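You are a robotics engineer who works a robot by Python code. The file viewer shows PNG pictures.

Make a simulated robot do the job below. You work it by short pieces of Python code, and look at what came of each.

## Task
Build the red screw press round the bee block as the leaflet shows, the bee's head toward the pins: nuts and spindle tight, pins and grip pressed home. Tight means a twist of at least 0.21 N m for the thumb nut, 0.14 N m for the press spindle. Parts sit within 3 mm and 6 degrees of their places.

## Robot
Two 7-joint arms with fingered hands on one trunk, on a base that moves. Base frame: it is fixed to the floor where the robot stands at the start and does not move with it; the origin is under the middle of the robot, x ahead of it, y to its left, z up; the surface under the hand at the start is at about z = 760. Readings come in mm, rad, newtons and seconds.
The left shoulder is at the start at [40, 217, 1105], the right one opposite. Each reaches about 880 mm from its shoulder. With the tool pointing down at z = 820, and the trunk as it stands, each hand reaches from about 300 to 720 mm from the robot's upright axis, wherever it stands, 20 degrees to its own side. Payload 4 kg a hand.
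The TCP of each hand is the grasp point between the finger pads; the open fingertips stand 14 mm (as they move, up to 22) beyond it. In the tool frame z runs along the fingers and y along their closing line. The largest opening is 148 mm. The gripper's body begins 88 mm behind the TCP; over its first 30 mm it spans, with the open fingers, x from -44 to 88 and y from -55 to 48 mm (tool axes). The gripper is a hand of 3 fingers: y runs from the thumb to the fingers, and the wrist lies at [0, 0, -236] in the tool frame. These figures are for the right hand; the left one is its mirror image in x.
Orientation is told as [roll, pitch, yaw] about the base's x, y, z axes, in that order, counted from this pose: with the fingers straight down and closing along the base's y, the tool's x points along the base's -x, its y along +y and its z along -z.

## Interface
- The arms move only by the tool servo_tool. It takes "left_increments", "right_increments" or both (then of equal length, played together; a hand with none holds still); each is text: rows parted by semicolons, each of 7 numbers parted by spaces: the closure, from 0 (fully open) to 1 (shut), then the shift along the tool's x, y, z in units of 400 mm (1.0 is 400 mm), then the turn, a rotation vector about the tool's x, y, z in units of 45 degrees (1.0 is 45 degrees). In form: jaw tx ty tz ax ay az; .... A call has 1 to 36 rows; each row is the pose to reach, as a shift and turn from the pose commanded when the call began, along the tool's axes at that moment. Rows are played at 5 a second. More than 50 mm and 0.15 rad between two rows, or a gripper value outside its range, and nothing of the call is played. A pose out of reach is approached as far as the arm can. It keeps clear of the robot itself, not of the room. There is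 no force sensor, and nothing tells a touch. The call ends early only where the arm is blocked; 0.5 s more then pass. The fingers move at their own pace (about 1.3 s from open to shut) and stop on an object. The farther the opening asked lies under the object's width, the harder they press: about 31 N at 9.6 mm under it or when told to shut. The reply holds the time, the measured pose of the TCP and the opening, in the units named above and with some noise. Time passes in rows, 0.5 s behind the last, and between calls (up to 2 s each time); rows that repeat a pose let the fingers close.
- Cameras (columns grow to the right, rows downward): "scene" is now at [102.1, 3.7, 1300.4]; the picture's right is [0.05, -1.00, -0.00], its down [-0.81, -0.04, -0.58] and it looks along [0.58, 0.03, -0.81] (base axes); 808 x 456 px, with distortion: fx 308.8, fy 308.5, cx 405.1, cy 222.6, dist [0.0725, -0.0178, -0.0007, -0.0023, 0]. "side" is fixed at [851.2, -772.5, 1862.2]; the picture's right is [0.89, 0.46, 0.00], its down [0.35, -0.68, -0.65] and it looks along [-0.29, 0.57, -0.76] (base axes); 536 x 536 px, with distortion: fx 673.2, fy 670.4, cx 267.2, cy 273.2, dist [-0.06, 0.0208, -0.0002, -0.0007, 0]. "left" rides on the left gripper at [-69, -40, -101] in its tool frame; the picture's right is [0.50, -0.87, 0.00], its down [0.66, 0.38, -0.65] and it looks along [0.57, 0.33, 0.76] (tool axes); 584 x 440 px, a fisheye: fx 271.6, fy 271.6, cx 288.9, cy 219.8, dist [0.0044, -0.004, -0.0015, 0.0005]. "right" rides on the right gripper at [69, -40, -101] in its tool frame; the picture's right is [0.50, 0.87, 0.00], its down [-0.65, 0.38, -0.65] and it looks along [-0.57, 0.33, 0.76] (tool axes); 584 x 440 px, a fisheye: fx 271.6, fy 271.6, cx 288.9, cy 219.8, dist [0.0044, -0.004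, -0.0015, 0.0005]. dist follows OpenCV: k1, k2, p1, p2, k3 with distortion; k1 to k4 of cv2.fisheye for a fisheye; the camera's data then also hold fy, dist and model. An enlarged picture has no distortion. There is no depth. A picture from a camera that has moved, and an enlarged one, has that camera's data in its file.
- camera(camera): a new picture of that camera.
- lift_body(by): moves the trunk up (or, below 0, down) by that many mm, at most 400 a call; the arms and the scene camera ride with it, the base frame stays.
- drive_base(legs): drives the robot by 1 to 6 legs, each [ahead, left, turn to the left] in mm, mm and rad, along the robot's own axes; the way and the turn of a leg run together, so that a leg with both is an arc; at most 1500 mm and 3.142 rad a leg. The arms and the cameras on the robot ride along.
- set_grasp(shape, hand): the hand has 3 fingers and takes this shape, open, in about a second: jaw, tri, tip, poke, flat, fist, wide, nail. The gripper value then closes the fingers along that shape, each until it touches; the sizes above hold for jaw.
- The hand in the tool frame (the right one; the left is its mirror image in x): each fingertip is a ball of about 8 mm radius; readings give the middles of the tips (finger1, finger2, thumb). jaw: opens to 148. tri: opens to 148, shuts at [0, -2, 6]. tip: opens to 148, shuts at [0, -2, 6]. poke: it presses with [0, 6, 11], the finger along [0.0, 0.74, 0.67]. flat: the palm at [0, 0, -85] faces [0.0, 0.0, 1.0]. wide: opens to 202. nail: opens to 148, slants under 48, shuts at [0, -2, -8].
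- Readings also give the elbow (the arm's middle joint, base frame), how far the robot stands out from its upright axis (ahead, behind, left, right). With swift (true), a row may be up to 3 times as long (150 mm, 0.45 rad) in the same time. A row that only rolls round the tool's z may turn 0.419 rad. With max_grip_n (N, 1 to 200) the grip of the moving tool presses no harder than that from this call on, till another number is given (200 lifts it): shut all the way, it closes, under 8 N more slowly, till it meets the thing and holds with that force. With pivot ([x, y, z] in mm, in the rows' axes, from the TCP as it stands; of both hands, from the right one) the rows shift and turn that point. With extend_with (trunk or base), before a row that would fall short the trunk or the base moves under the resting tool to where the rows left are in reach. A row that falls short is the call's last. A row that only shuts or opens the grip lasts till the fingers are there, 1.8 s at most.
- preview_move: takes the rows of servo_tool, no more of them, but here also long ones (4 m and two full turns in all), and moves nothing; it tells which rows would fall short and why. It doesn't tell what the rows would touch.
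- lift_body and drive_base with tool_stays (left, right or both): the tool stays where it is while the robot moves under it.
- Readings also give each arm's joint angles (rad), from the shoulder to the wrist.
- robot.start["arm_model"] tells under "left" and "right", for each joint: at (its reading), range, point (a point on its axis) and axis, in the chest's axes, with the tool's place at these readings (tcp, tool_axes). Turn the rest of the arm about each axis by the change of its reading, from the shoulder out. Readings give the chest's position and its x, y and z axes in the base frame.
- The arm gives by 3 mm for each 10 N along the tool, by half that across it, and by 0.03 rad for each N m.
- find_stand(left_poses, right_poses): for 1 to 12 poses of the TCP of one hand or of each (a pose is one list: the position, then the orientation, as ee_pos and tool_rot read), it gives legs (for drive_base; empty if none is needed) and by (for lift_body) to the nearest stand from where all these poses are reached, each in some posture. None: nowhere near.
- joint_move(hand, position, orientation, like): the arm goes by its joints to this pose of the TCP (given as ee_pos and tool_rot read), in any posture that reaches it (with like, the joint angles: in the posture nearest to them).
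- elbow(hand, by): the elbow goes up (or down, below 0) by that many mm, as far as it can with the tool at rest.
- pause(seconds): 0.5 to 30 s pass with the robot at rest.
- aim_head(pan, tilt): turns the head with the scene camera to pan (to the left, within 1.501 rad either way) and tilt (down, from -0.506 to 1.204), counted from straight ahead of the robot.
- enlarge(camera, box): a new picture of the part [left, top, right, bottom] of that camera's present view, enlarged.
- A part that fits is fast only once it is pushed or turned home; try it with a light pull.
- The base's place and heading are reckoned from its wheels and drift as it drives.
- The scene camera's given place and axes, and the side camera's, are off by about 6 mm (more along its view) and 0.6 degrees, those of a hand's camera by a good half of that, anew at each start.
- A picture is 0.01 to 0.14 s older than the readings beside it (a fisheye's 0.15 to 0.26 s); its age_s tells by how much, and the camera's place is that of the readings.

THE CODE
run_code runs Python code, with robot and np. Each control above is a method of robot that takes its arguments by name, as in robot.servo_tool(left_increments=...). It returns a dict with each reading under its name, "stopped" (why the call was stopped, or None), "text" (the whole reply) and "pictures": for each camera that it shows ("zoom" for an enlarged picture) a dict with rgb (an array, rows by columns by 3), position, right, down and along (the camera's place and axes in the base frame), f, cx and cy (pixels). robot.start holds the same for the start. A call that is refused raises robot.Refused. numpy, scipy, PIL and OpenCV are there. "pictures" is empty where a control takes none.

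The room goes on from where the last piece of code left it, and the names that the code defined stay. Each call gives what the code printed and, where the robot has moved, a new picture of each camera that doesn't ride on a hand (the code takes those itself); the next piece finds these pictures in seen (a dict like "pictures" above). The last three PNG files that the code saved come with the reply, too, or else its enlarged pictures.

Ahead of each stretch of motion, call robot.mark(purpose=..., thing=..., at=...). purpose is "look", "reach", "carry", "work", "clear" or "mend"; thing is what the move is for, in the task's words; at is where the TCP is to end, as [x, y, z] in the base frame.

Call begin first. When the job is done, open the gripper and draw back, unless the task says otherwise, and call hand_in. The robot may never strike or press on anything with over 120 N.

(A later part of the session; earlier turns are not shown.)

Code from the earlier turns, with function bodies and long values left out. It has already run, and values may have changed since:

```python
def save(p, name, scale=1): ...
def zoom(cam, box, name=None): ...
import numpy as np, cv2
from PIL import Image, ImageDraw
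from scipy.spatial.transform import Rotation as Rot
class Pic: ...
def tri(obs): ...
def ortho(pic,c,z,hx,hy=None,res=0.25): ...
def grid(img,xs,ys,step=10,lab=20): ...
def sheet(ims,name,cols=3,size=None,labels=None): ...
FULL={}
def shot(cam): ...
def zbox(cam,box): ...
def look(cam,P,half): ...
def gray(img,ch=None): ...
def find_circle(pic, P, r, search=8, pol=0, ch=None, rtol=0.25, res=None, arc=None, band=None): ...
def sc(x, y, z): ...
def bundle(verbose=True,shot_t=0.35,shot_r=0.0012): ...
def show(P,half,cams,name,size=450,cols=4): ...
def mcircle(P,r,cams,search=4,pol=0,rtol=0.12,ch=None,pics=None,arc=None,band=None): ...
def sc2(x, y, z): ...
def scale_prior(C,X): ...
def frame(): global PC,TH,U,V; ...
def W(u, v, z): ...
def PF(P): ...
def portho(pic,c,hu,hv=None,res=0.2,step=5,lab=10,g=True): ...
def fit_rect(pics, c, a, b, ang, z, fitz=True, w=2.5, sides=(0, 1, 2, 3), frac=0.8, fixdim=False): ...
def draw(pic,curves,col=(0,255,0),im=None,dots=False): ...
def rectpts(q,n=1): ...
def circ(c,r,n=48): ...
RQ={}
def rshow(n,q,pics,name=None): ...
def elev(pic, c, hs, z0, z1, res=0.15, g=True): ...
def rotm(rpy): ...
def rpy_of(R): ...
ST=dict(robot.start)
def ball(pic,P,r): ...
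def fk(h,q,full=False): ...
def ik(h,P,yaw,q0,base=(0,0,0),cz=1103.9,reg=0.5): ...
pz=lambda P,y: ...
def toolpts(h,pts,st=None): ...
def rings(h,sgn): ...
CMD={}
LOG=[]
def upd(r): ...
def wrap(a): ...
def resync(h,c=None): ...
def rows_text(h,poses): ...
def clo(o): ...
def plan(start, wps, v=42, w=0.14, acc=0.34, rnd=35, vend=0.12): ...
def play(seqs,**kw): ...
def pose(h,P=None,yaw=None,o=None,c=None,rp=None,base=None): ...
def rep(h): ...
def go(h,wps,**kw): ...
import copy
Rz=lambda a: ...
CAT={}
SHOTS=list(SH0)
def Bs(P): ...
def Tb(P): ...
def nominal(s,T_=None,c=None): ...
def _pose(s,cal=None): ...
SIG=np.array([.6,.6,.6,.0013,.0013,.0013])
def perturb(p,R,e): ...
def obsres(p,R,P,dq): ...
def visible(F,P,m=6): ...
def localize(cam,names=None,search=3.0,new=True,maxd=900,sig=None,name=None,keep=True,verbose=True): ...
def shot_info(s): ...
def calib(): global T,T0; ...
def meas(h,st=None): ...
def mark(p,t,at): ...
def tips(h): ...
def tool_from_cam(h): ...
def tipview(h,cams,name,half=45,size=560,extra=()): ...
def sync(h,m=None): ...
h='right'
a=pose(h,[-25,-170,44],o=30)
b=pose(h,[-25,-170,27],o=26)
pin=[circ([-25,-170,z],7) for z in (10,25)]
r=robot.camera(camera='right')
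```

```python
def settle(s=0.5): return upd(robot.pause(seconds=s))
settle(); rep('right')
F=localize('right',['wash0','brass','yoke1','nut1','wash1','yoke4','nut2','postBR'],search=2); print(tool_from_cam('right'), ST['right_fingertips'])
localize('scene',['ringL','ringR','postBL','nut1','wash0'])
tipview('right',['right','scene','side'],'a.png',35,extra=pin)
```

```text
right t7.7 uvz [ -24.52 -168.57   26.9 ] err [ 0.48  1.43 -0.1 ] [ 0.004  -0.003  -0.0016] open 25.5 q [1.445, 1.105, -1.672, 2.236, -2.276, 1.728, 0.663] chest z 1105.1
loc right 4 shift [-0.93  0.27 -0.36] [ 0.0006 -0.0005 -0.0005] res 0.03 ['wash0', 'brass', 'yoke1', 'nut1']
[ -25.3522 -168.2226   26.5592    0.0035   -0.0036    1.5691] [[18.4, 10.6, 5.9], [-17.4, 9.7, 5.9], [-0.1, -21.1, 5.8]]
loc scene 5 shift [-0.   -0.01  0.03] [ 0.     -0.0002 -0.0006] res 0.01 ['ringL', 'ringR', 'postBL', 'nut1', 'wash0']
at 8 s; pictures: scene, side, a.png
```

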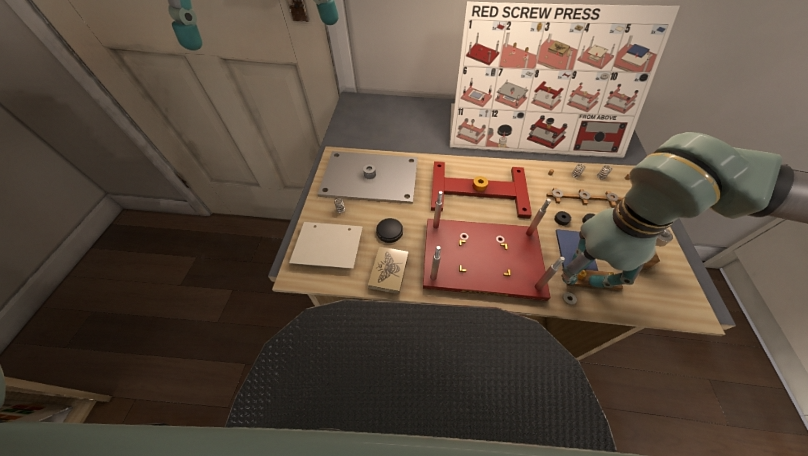

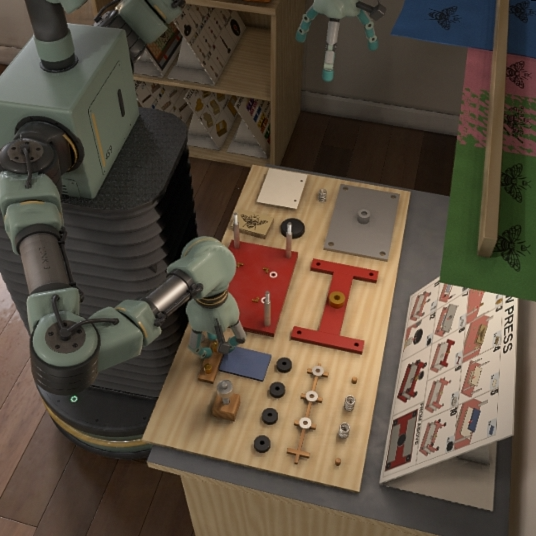

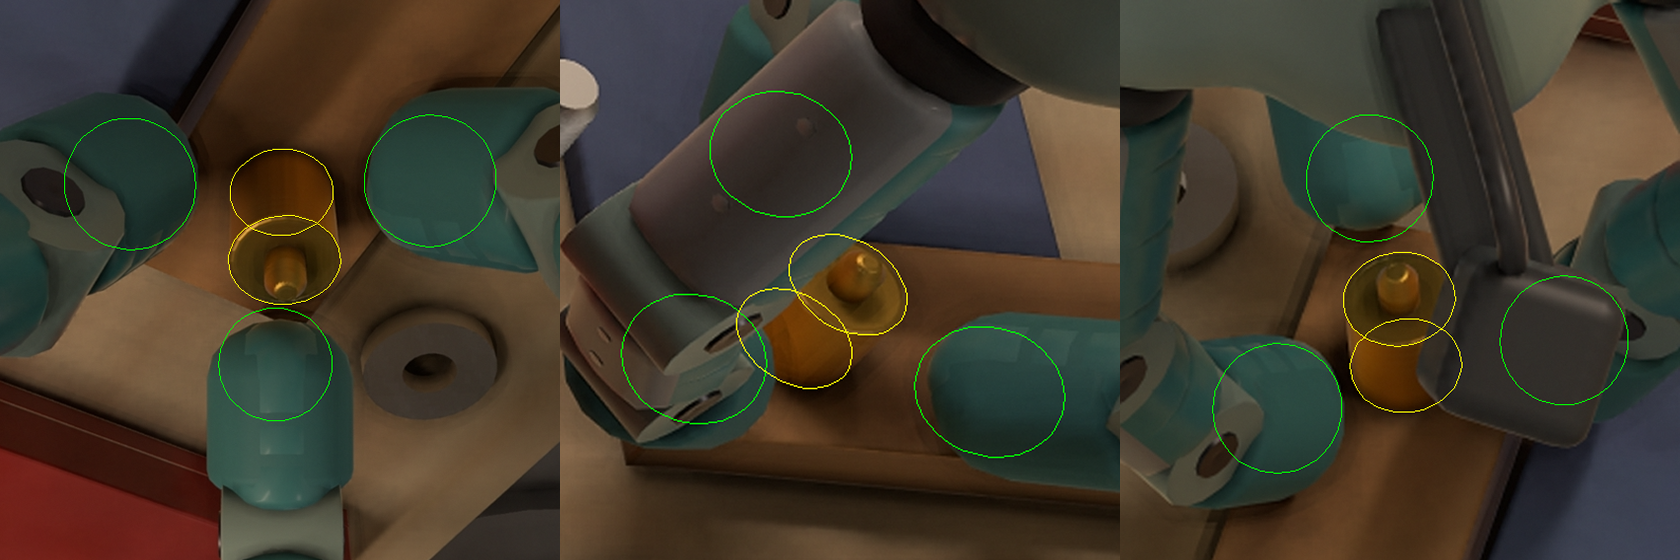

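```python
h='right'; sync(h,np.array([-24.9,-168.7,26.7]))
a=pose(h,[-25,-170,26.7]); b=pose(h,c=1,base=a)
mark('reach','pin',a)
r=play({h:[a,b,b]},max_grip_n=22); rep(h); print(ST['right_fingertips'])
F=localize('right',['wash0','brass','yoke1','nut1'],search=2); print(tool_from_cam('right'))
localize('scene',['ringL','ringR','postBL','nut1','wash0'])
tipview('right',['right','scene','side'],'a.png',30,extra=pin)
```

```text
right t9.0 uvz [ -21.63 -171.61   27.5 ] err [ 3.37 -1.61  0.8 ] [ 0.004  -0.003  -0.0016] open 10.2 q [1.447, 1.11, -1.672, 2.234, -2.274, 1.728, 0.656] chest z 1105.1
[[10.6, 6.1, 5.2], [-10.2, 5.9, 5.8], [0.7, -12.2, 4.6]]
loc right 2 shift [0.15 0.29 2.14] [ 0.0007 -0.0004  0.0004] res 0.00 ['wash0', 'nut1']
[ -21.4646 -171.257    29.6748    0.0036   -0.0037    1.57  ]
loc scene 5 shift [-0.03 -0.04  0.01] [ 0.0001 -0.0003 -0.0005] res 0.01 ['ringL', 'ringR', 'postBL', 'nut1', 'wash0']
at 9 s; pictures: scene, side, a.png
```

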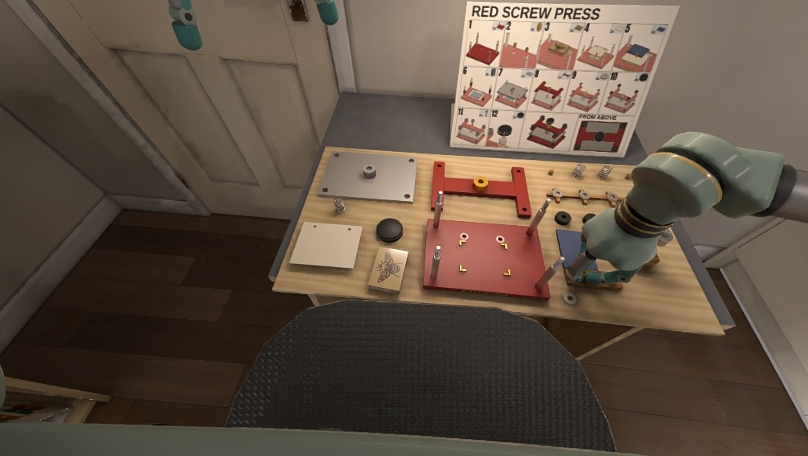

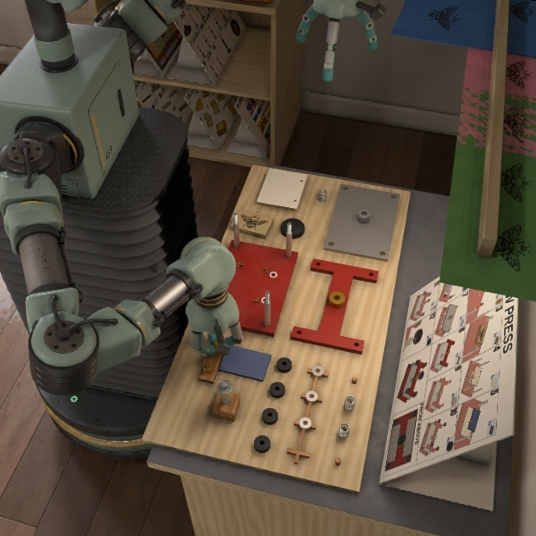

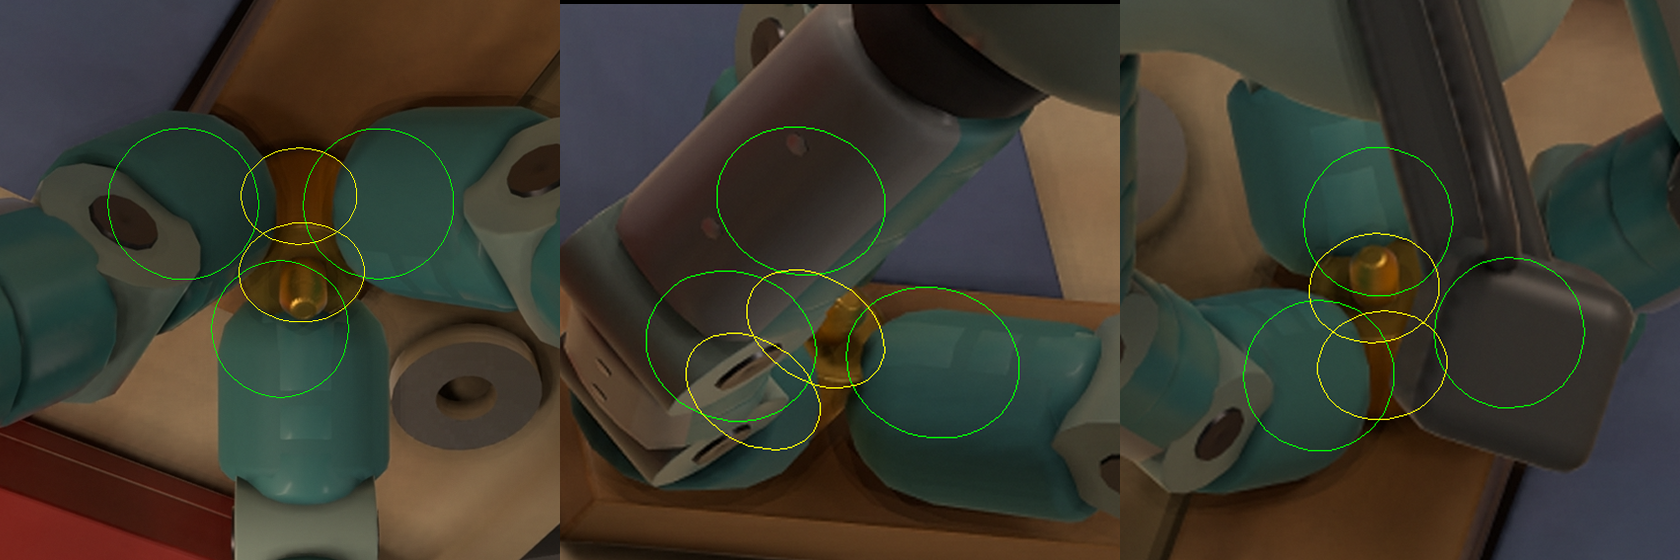

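```python
def fkpos(st,h):
    p,R=fk(h,st[h+'_joint angles']); A=np.array(st['chest axes']).T; return Tb(A@p+st['chest position'])
for st in LOG: print(st['clock'],meas('right',st)[:3],fkpos(st,'right'),st['right_joint angles'],st['chest position'])
F=localize('right',['wash0','brass','yoke1','nut1','wash1','yoke4','nut2'],search=5,sig=SIG*8,name='b.png'); print(tool_from_cam('right'))
_,ims=show([-25,-170,22],22,['right','scene','side'],'a.png',560,3)
```

```text
1.5 [ 13.305  -57.5535 281.8041] [  8.7534 -59.3978 285.8528] [1.869, 0.705, -1.335, 1.958, -2.08, 2.381, 2.014] [5.5, -0.3, 1105.1]
5.8 [ -27.6297 -170.9293   58.3041] [ -29.6373 -172.0815   61.9739] [1.522, 1.124, -1.653, 2.265, -2.227, 1.792, 0.634] [5.0, -0.3, 1105.1]
7.2 [ -24.4179 -168.596    26.8041] [ -26.6905 -169.8719   30.6939] [1.445, 1.105, -1.672, 2.236, -2.276, 1.726, 0.663] [5.0, -0.3, 1105.1]
7.7 [ -24.5153 -168.5733   26.9041] [ -27.0478 -170.1149   30.6934] [1.445, 1.105, -1.672, 2.236, -2.276, 1.728, 0.663] [5.0, -0.3, 1105.1]
9.0 [ -21.627  -171.6061   27.5041] [ -26.5672 -172.2107   31.2434] [1.447, 1.11, -1.672, 2.234, -2.274, 1.728, 0.656] [5.1, -0.4, 1105.1]
loc right 3 shift [0.64 0.08 1.95] [0.0031 0.0019 0.0014] res 0.02 ['brass', 'yoke1', 'nut1']
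[ -21.2746 -171.2689   29.7399    0.0059   -0.0061    1.571 ]
at 9 s; pictures: b.png, a.png
```

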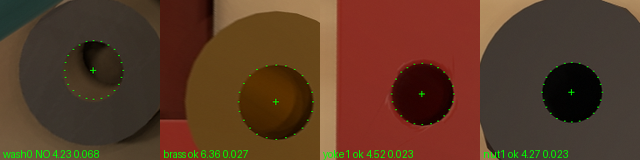

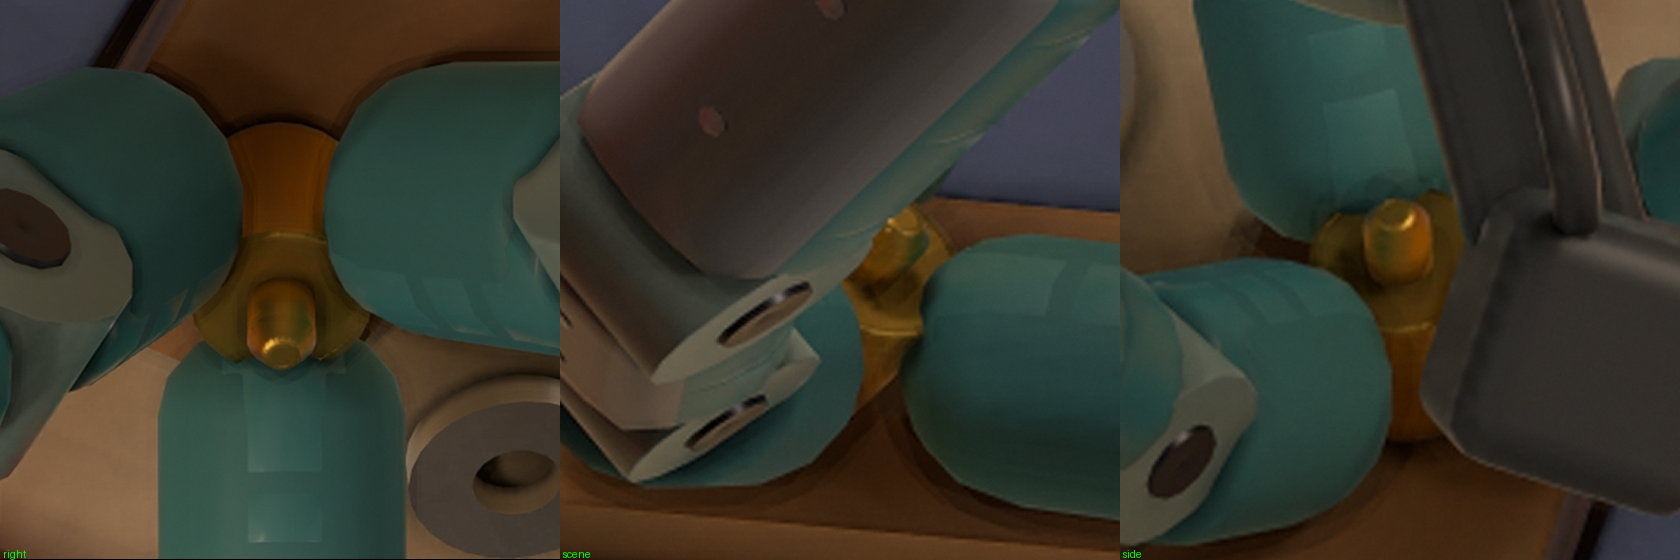

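```python
SIG=np.array([1.1,1.1,1.1,.0015,.0015,.0015])
SHOTS[:]=[s for s in SHOTS if s['pic'].key!=FULL['right'].key]
for s in SHOTS: s.pop('A',None)
h='right'
a=pose(h,[-25,-170,42]); 
mark('carry','pin',[38,35,33])
s1=plan(CMD[h],[pose(h,[-25,-170,40])],v=8,vend=1,acc=0.5)
s2=plan(s1[-1],[pose(h,[-25,-168,158]),pose(h,[36,30,158]),pose(h,[38,35,100]),pose(h,[38,35,48])],rnd=30)
r=play({h:s1+s2}); rep(h); print(ST['right_fingertips'])
F=localize('right',maxd=330,search=5,name='b.png'); print(tool_from_cam('right'))
localize('scene',['ringL','ringR','postBL','postFL','postFR','nut1','wash0','plat2','card2'])
_,ims=show([38,35,28],25,['right','scene','side'],'a.png',560,3)
```

```text
right t13.3 uvz [39.13 35.   49.3 ] err [1.13 0.   1.3 ] [ 0.004  -0.003  -0.0016] open 10.2 q [1.489, 0.492, -1.614, 1.927, -2.246, 1.834, 0.908] chest z 1102.2
[[10.6, 6.1, 5.2], [-9.5, 5.0, 4.5], [0.7, -12.2, 4.6]]
loc right 8 shift [ 0.7  -0.32  0.87] [-0.0003  0.002  -0.003 ] res 0.03 
[39.8329 34.7854 50.243   0.006  -0.0027  1.5666]
loc scene 9 shift [ 0.03  0.03 -0.01] [-0.      0.     -0.0005] res 0.02
at 13 s; pictures: scene, side, b.png, a.png
```

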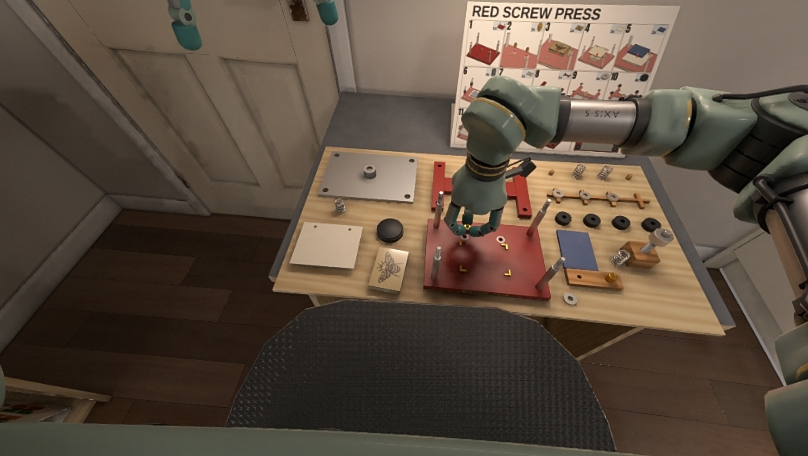

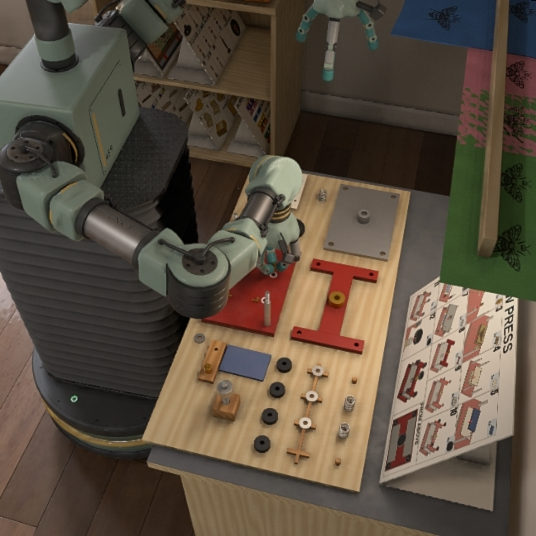

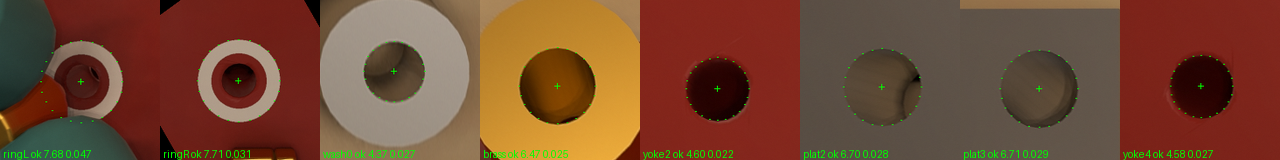

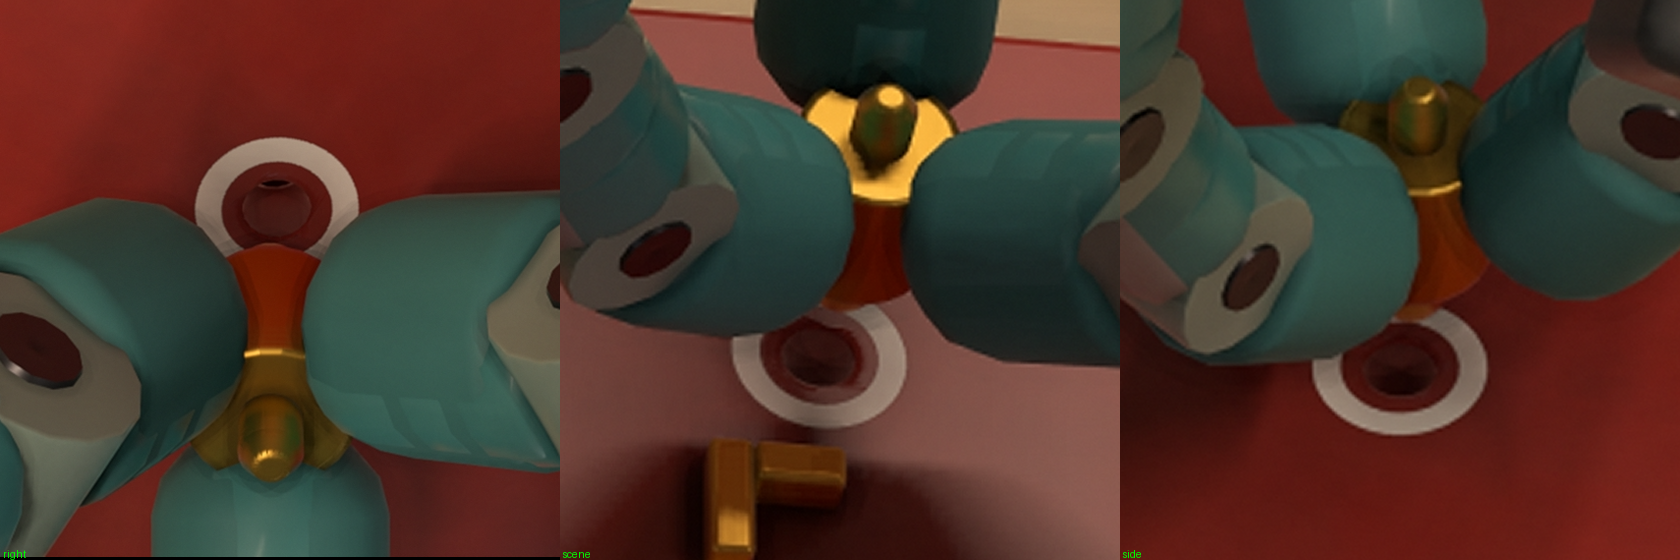

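```python
src7=r'''
def vcam(pic,P,half,size):
    # a view of the picture centred on P, upright (table z up in the picture), as a new pinhole picture
    p,R=pic.pose(); P=np.asarray(P,float); z=P-p; dist=np.linalg.norm(z); z/=dist
    x=np.cross(z,[0,0,1.]); x/=np.linalg.norm(x); y=np.cross(z,x); Rv=np.stack([x,y,z],1); f=size/2/half*dist; c=(size-1)/2
    uu,vv=np.meshgrid(np.arange(size),np.arange(size)); q=np.stack([(uu-c)/f,(vv-c)/f,np.ones_like(uu,float)],-1)@Rv.T@R
    uv=pic.projq(q).astype(np.float32); o=copy.copy(pic); o.rgb=cv2.remap(pic.rgb,uv[...,0],uv[...,1],cv2.INTER_CUBIC)
    o.f=o.fy=f; o.cx=o.cy=c; o.model=None; o.pose=lambda cal=None,p=p,Rv=Rv:(p,Rv); return o
def views(P,half,cams,size=560,gain=None):
    global VS
    VS=[vcam(look(c,P,half*1.15),P,half,size) for c in cams]
    if gain:
        for v in VS: v.rgb=(255*(v.rgb/255.)**gain).astype(np.uint8)
    return VS
def vshow(name,curves=(),vs=None,cols=3,dots=True,c2=()):
    vs=vs or VS; ims=[]
    for v in vs:
        im=draw(v,list(curves),(0,255,0),None,dots); im=draw(v,list(c2),(255,0,255),im,dots); ims.append(im)
    sheet(ims,name,cols,None,[v.cam for v in vs])
def pick(*uvs,cols=3):
    s=VS[0].rgb.shape[0]; return tri([(VS[int(u//s)+cols*int(v//s)],(u%s,v%s)) for u,v in uvs])
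def axis(rp): return Rot.from_rotvec([rp[0],rp[1],0]).as_matrix()
def tcirc(c,r,dz=0,rp=(0,0),n=90):
    return np.asarray(c)+(circ([0,0,dz],r,n))@axis(rp).T
'''
open('tk7.py','w').write(src7); exec(src7)
calib()
views([39,35,46],14,['right','scene','side'],gain=0.8); vshow('a.png')
```

```text
scene [-7.3169  2.0059  0.5659  0.0056  0.0021 -0.0022] sd [1.0607 1.3245 1.5659 0.0006 0.0014 0.0019]
left [-1.7365  1.8191  5.3399 -0.0008 -0.0003 -0.004 ] sd [0.9696 1.4368 1.6461 0.0011 0.0017 0.0019]
right [-2.8741 -0.3299 -3.936   0.0026  0.0002  0.0052] sd [0.7247 1.2494 1.4487 0.0007 0.0016 0.0018]
T [422.2948  -9.4381 770.6728   0.2299] sd [0.7184 0.7025 1.7743 0.0022] change [ 0.186  -0.1842 -0.0231  0.0015] chi 0.43 14
at 13 s; pictures: a.png
```

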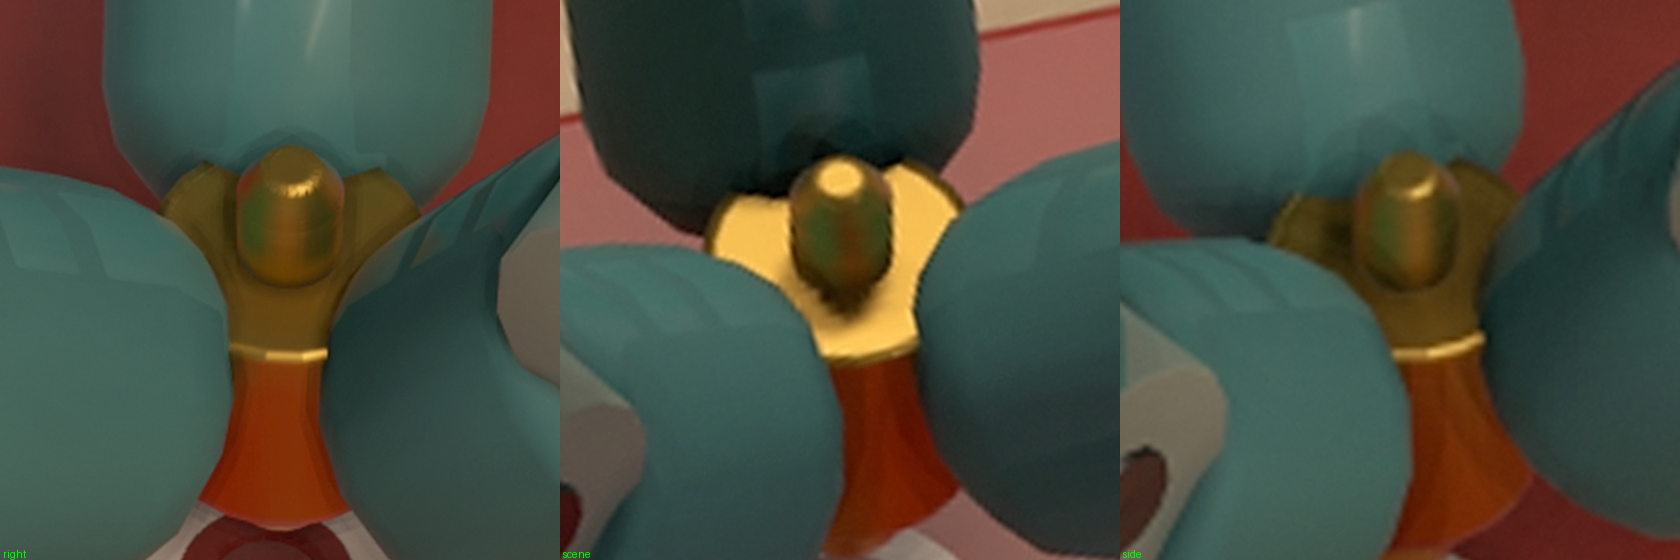

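```python
X,e=pick((293,170),(839,177),(1408,173)); print(X,e)
def pinmodel(tip,rp=(0,0)): return [tcirc(tip,7,-6.2,rp),tcirc(tip,7,-21,rp),tcirc(tip,2.6,-6,rp,40),tcirc(tip,1.2,0,rp,16)]
views([39,35,42],16,['right','scene','side'],gain=0.8); vshow('a.png',pinmodel(X),c2=[tcirc(X,3,-29,n=40)])
```

```text
[39.3767 35.1614 54.2602] [0.33, 0.25, 0.12]
at 13 s; pictures: a.png
```

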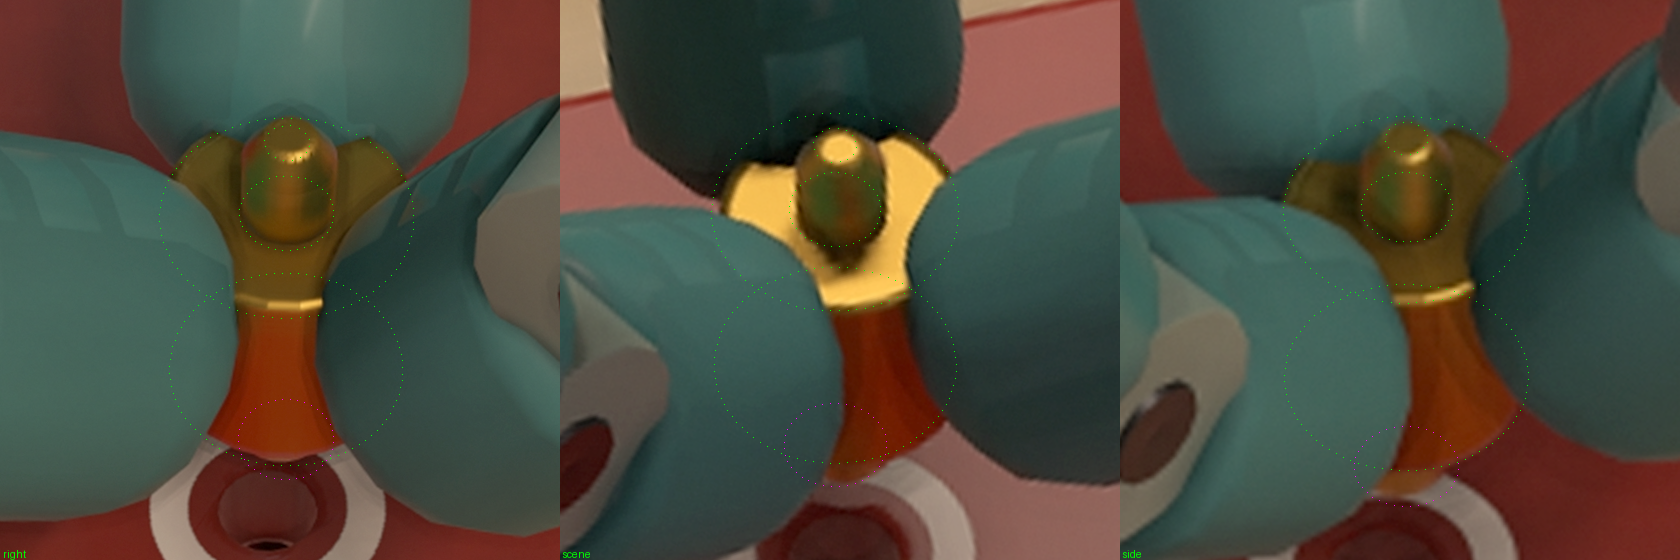

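```python
def rel(h,d,base=None,**kw):
    p=pose(h,base=base,**kw); p[:3]+=d; return p
def hold(p,n): return [p]*n
def fkd(h,a=-2,b=-1): return (fkpos(LOG[b],h)-fkpos(LOG[a],h)).round(2)
h='right'
a=rel(h,[-1.2,-0.15,-4]); b=rel(h,[0,0,-9],a)
mark('carry','pin',[38,35,36])
r=go(h,[a,b],v=6,rnd=2,acc=0.5,vend=0.4); print(fkd(h))
def loc2(h,names=None,sn=('ringL','ringR','postBL','postFL','postFR','postBR','nut1','wash0','plat2','card2')):
    localize(h,names,search=5); localize('scene',[n for n in sn if n in CAT],search=4); print('tool',tool_from_cam(h).round(3),'cmd',CMD[h].round(3))
loc2(h,['ringR','wash0','brass','yoke2','plat2','yoke4'])
X=np.array([38.02,35.01,41.3])
views([38,35,30],16,['right','scene','side'],gain=0.8); vshow('a.png',pinmodel(X))
```

```text
right t14.3 uvz [38.22 35.15 38.53] err [1.51 0.14 3.5 ] [ 0.002  -0.003  -0.0016] open 10.2 q [1.468, 0.49, -1.623, 1.922, -2.264, 1.819, 0.915] chest z 1102.2
[ -0.32   0.24 -11.04]
loc right 5 shift [ 0.45 -1.83  2.02] [0.0004 0.0021 0.002 ] res 0.03 ['ringR', 'wash0', 'brass', 'plat2', 'yoke4']
loc scene 10 shift [-0.01  0.12  0.01] [-0.0001 -0.0001 -0.0001] res 0.12 
tool [38.324 33.276 40.67   0.004 -0.003  1.57 ] cmd [36.714 35.014 35.023  0.     0.     1.57   1.   ]
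at 14 s; pictures: scene, side, a.png
```

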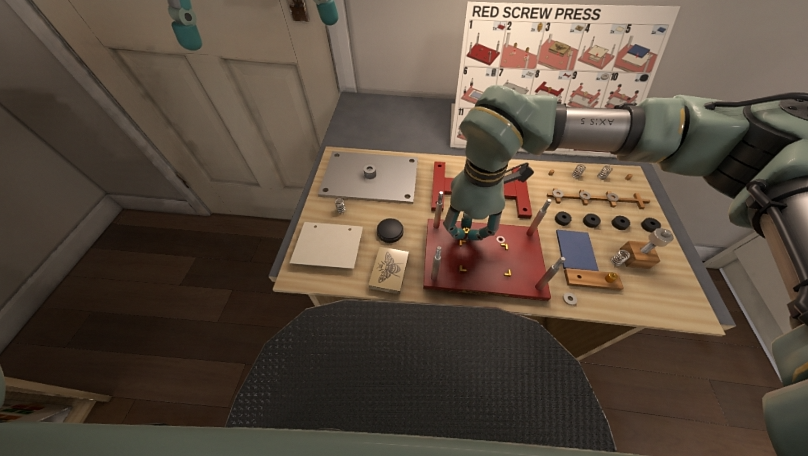

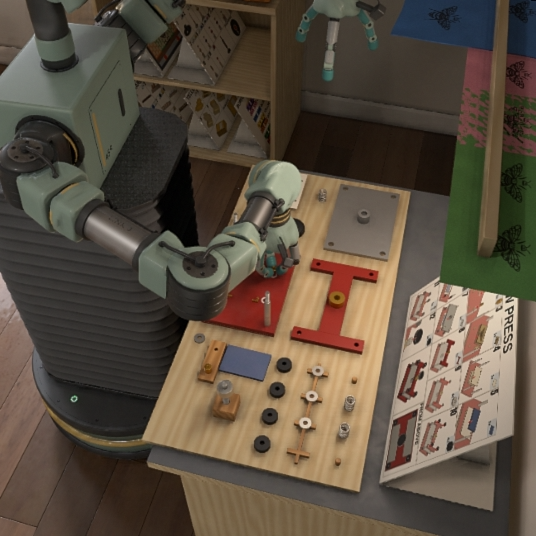

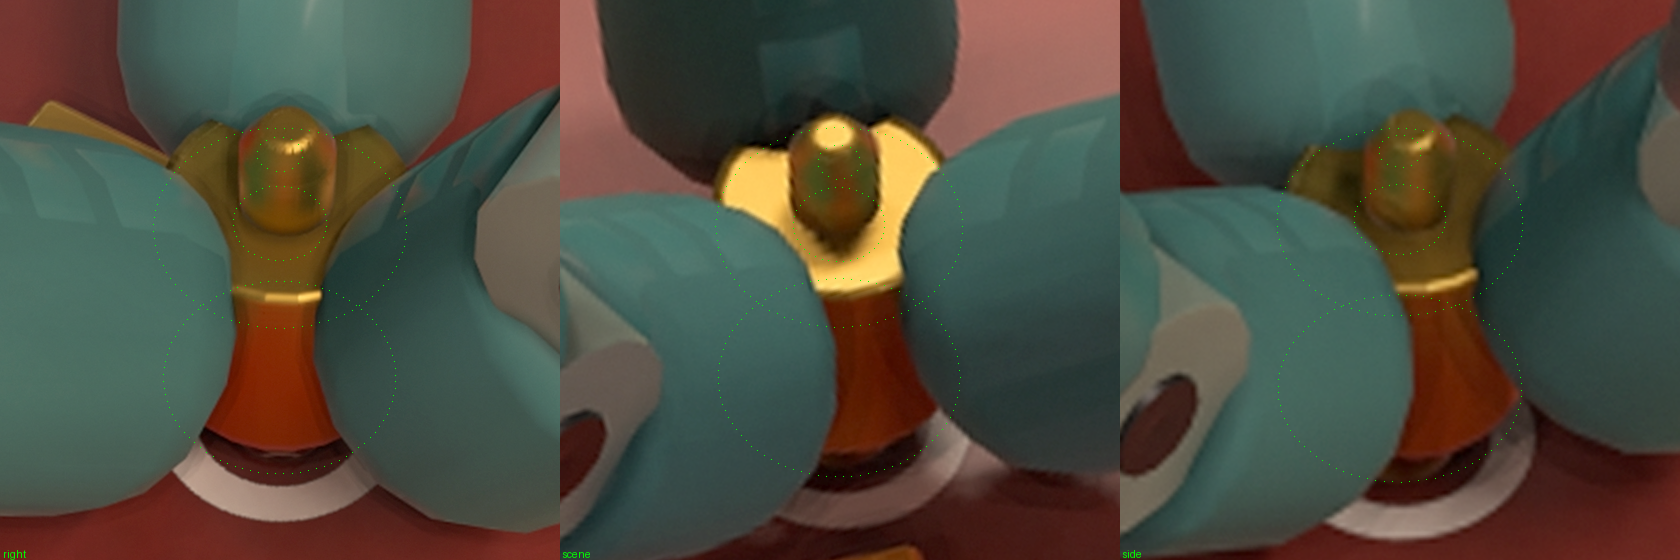

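```python
X,e=pick((287,131),(833,133),(1412,130)); print(X,e)
views([38,35,22],10,['right','scene','side'],gain=0.6); vshow('a.png',pinmodel(X),c2=[circ([38.02,35.01,16],3.2),circ([38.02,35.01,16.08],7.75)])
```

```text
[38.5763 35.1375 43.3273] [0.18, 0.1, 0.15]
at 14 s; pictures: a.png
```

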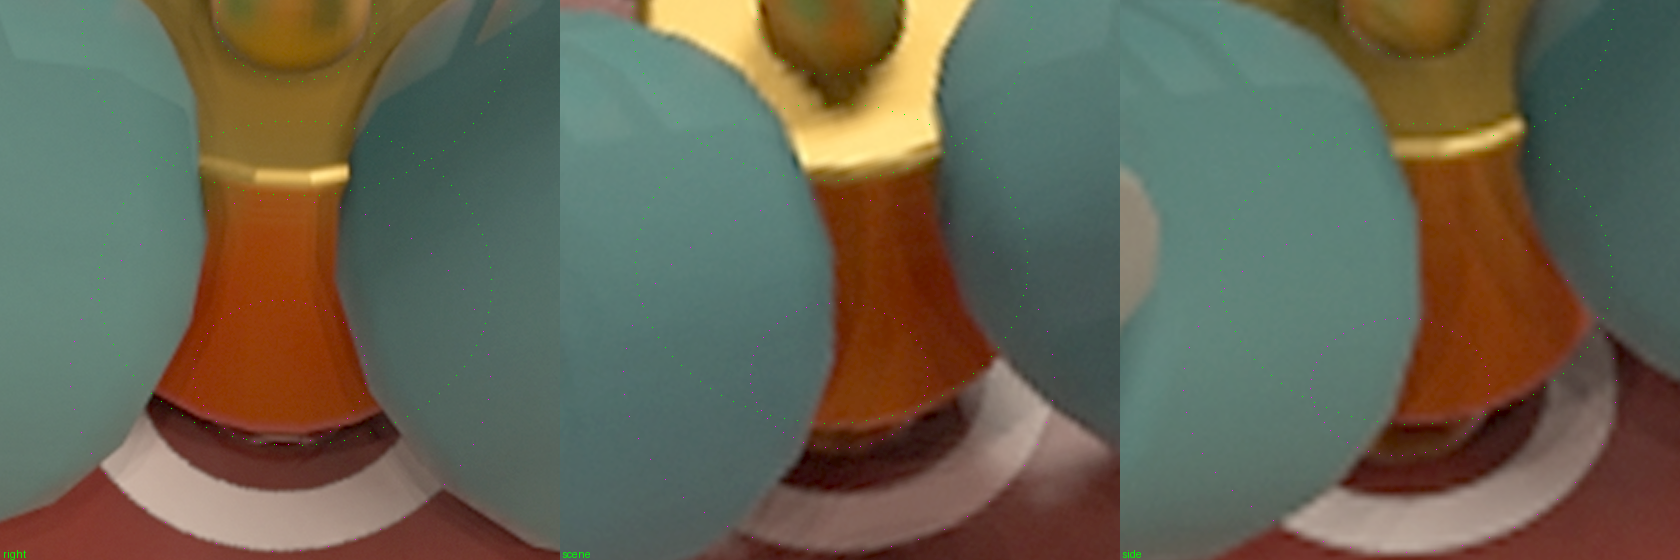

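```python
h='right'
b=rel(h,[-0.3,-0.1,-10])
mark('work','pin',[38,35,33])
r=go(h,[b],v=3,acc=0.6,vend=0.6); print(fkd(h), ST['right_fingertips'])
loc2(h,['ringR','brass','yoke2','plat2','plat3','yoke4'])
X=np.array([38.02,35.01,37])
views([38,35,27],16,['right','scene','side'],gain=0.8); vshow('a.png',pinmodel(X))
```

```text
right t15.6 uvz [38.93 35.09 31.53] err [2.51 0.18 6.5 ] [ 0.002  -0.005  -0.0016] open 10.5 q [1.454, 0.49, -1.628, 1.916, -2.271, 1.806, 0.915] chest z 1103.2
[-0.73  0.49 -6.12] [[10.6, 6.1, 5.2], [-10.1, 6.5, 5.0], [0.1, -11.1, 5.1]]
loc right 5 shift [ 0.53 -0.95  1.1 ] [0.0015 0.0002 0.002 ] res 0.03 ['ringR', 'brass', 'plat2', 'plat3', 'yoke4']
loc scene 9 shift [-0.03  0.09  0.07] [-0.0001  0.0001 -0.0001] res 0.02 
tool [39.3   34.213 32.745  0.002 -0.007  1.57 ] cmd [36.414 34.914 25.023  0.     0.     1.57   1.   ]
at 16 s; pictures: scene, side, a.png
```

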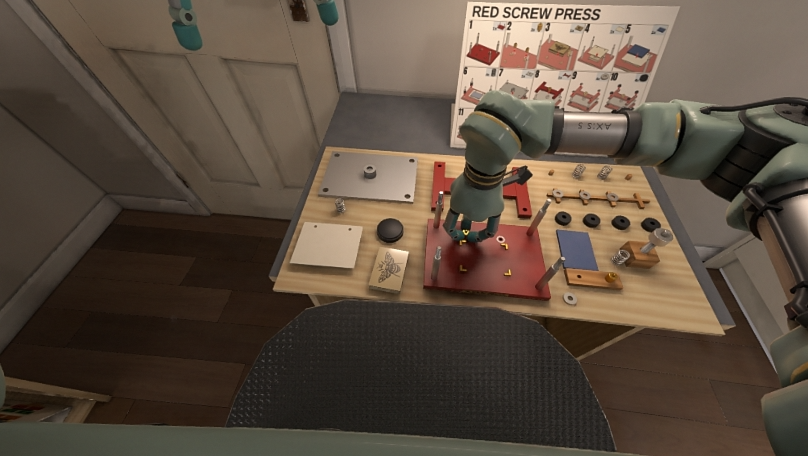

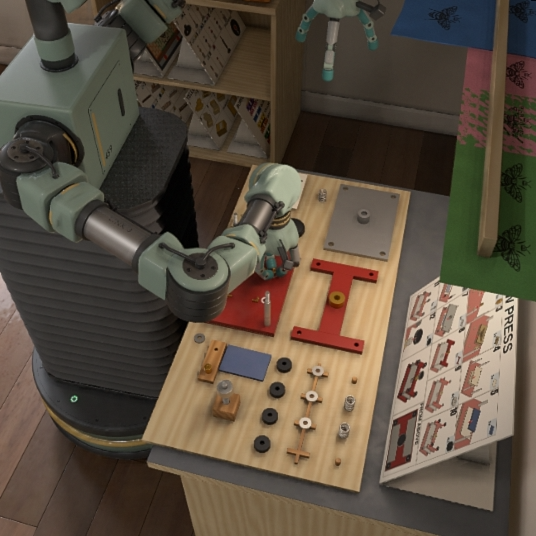

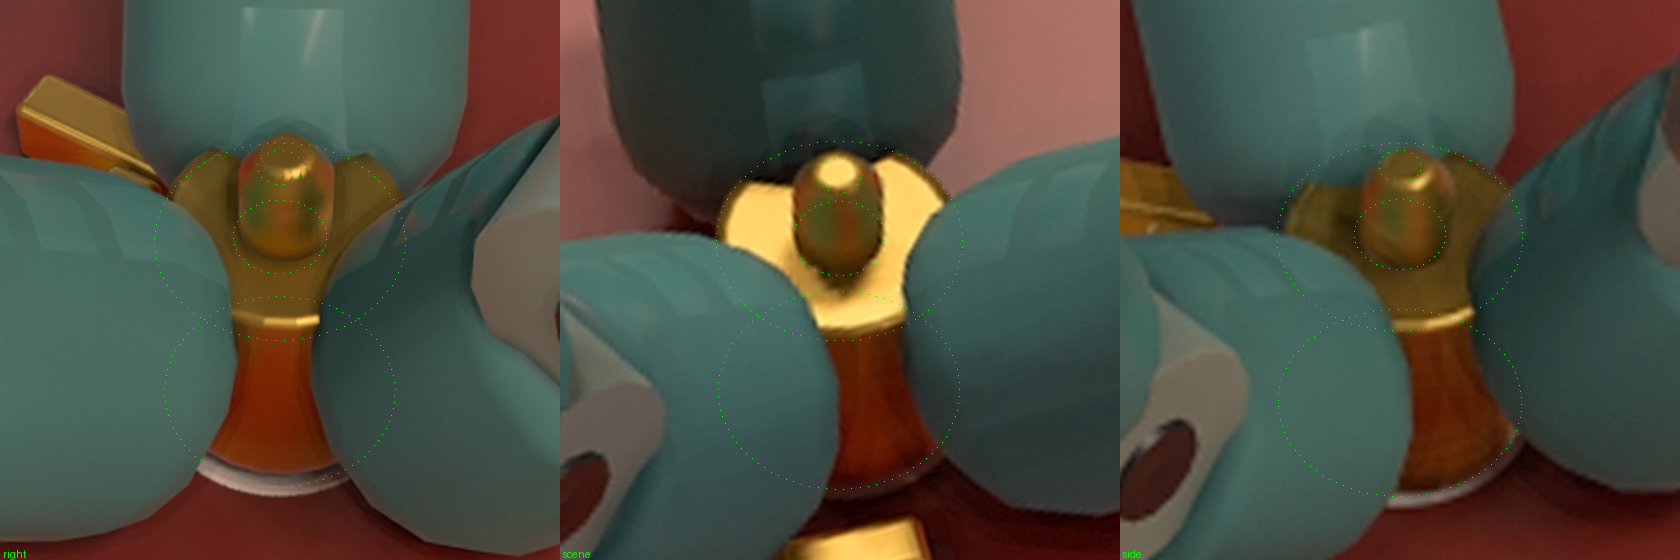

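```python
X,e=pick((286,157),(836,173),(1408,169)); print('pin L tip',X,e)
m=mcircle([-25,-170,10],3.2,['scene','side'],search=2,rtol=0.2); print('holder hole',m['X'],m['r'],m['e'])
pics=[look(k,[-25,-195,10],55) for k in ['scene','side']]
q,e=fit_rect(pics,[-25,-195],30,90,0,10,w=1.5); print(q,e); RQ['holder']=q
views([-25,-220,22],16,['scene','side'],gain=0.8); vshow('a.png',pinmodel([-25,-220,31]))
sheet([o['im'] for o in m['os']]+[draw(p,[rectpts(q)]) for p in pics],'b.png',4,400)
```

```text
pin L tip [38.2663 35.21   37.1546] [0.42, 0.1, 0.4]
holder hole [ -24.9706 -169.9685   10.0087] 3.6856018431093447 [0.0, 0.0]
[ -24.9196 -195.0017    0.0003   30.0169   90.1069    9.9566] 0.03999538953747882
at 16 s; pictures: a.png, b.png
```

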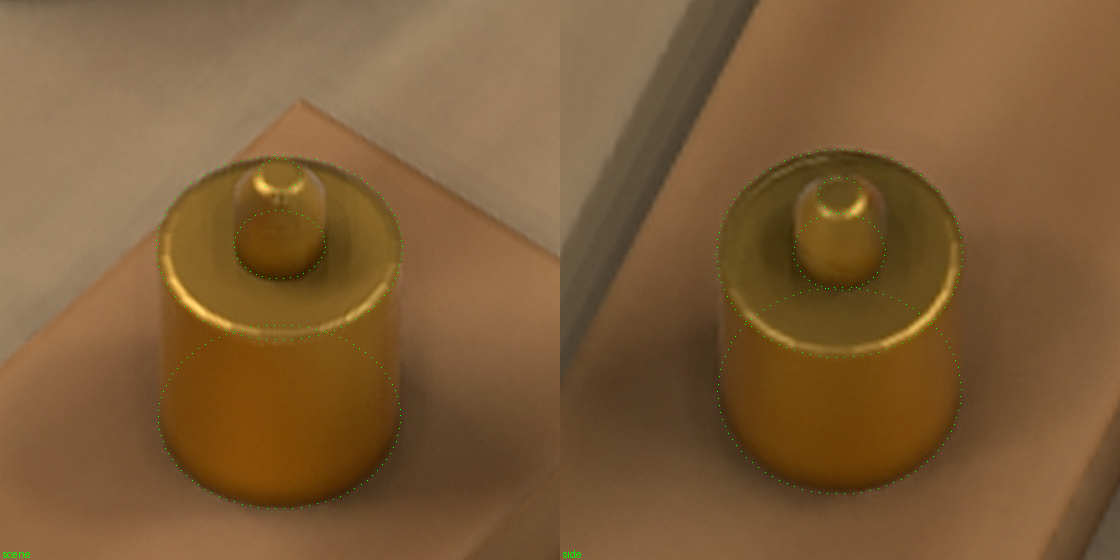

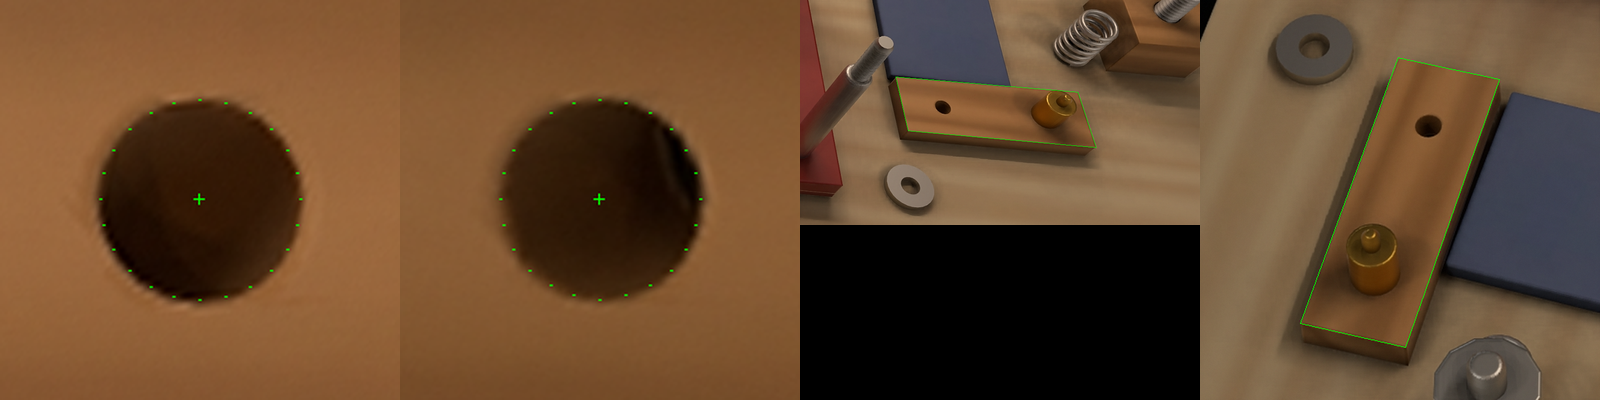

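```python
CAT['hold1']=dict(P=np.array([-24.97,-169.97,10.0]),r=3.69,pol=1)
h='right'
b=rel(h,[0,0,-3.5])
mark('work','pin',[38,35,32])
r=play({h:[rel(h,[0,0,-1.8]),b,b]},max_grip_n=30); rep(h); print(fkd(h), ST['right_fingertips'])
loc2(h,['ringR','brass','yoke2','plat2','plat3','yoke4','hold1'],sn=('ringR','postBL','postFL','postFR','postBR','nut1','hold1','plat2','card2'))
X=np.array([38.02,35.01,37])
views([38,35,27],16,['right','scene','side'],gain=0.8); vshow('a.png',pinmodel(X))
```

```text
right t16.3 uvz [38.84 34.29 31.13] err [ 2.43 -0.63  9.6 ] [ 0.001  -0.004  -0.0016] open 11.0 q [1.452, 0.489, -1.63, 1.913, -2.274, 1.805, 0.916] chest z 1105.0
[0.47 0.32 0.64] [[9.0, 6.3, 5.0], [-10.1, 6.5, 5.0], [0.1, -11.5, 4.9]]
loc right 5 shift [ 0.05 -2.01  0.24] [0.0006 0.0022 0.0005] res 0.04 ['ringR', 'brass', 'plat2', 'plat3', 'yoke4']
loc scene 9 shift [-0.04 -0.03  0.1 ] [-0.0001 -0.     -0.    ] res 0.02 
tool [38.636 32.322 31.502  0.003 -0.005  1.569] cmd [36.414 34.914 21.523  0.     0.     1.57   1.   ]
at 16 s; pictures: scene, side, a.png
```

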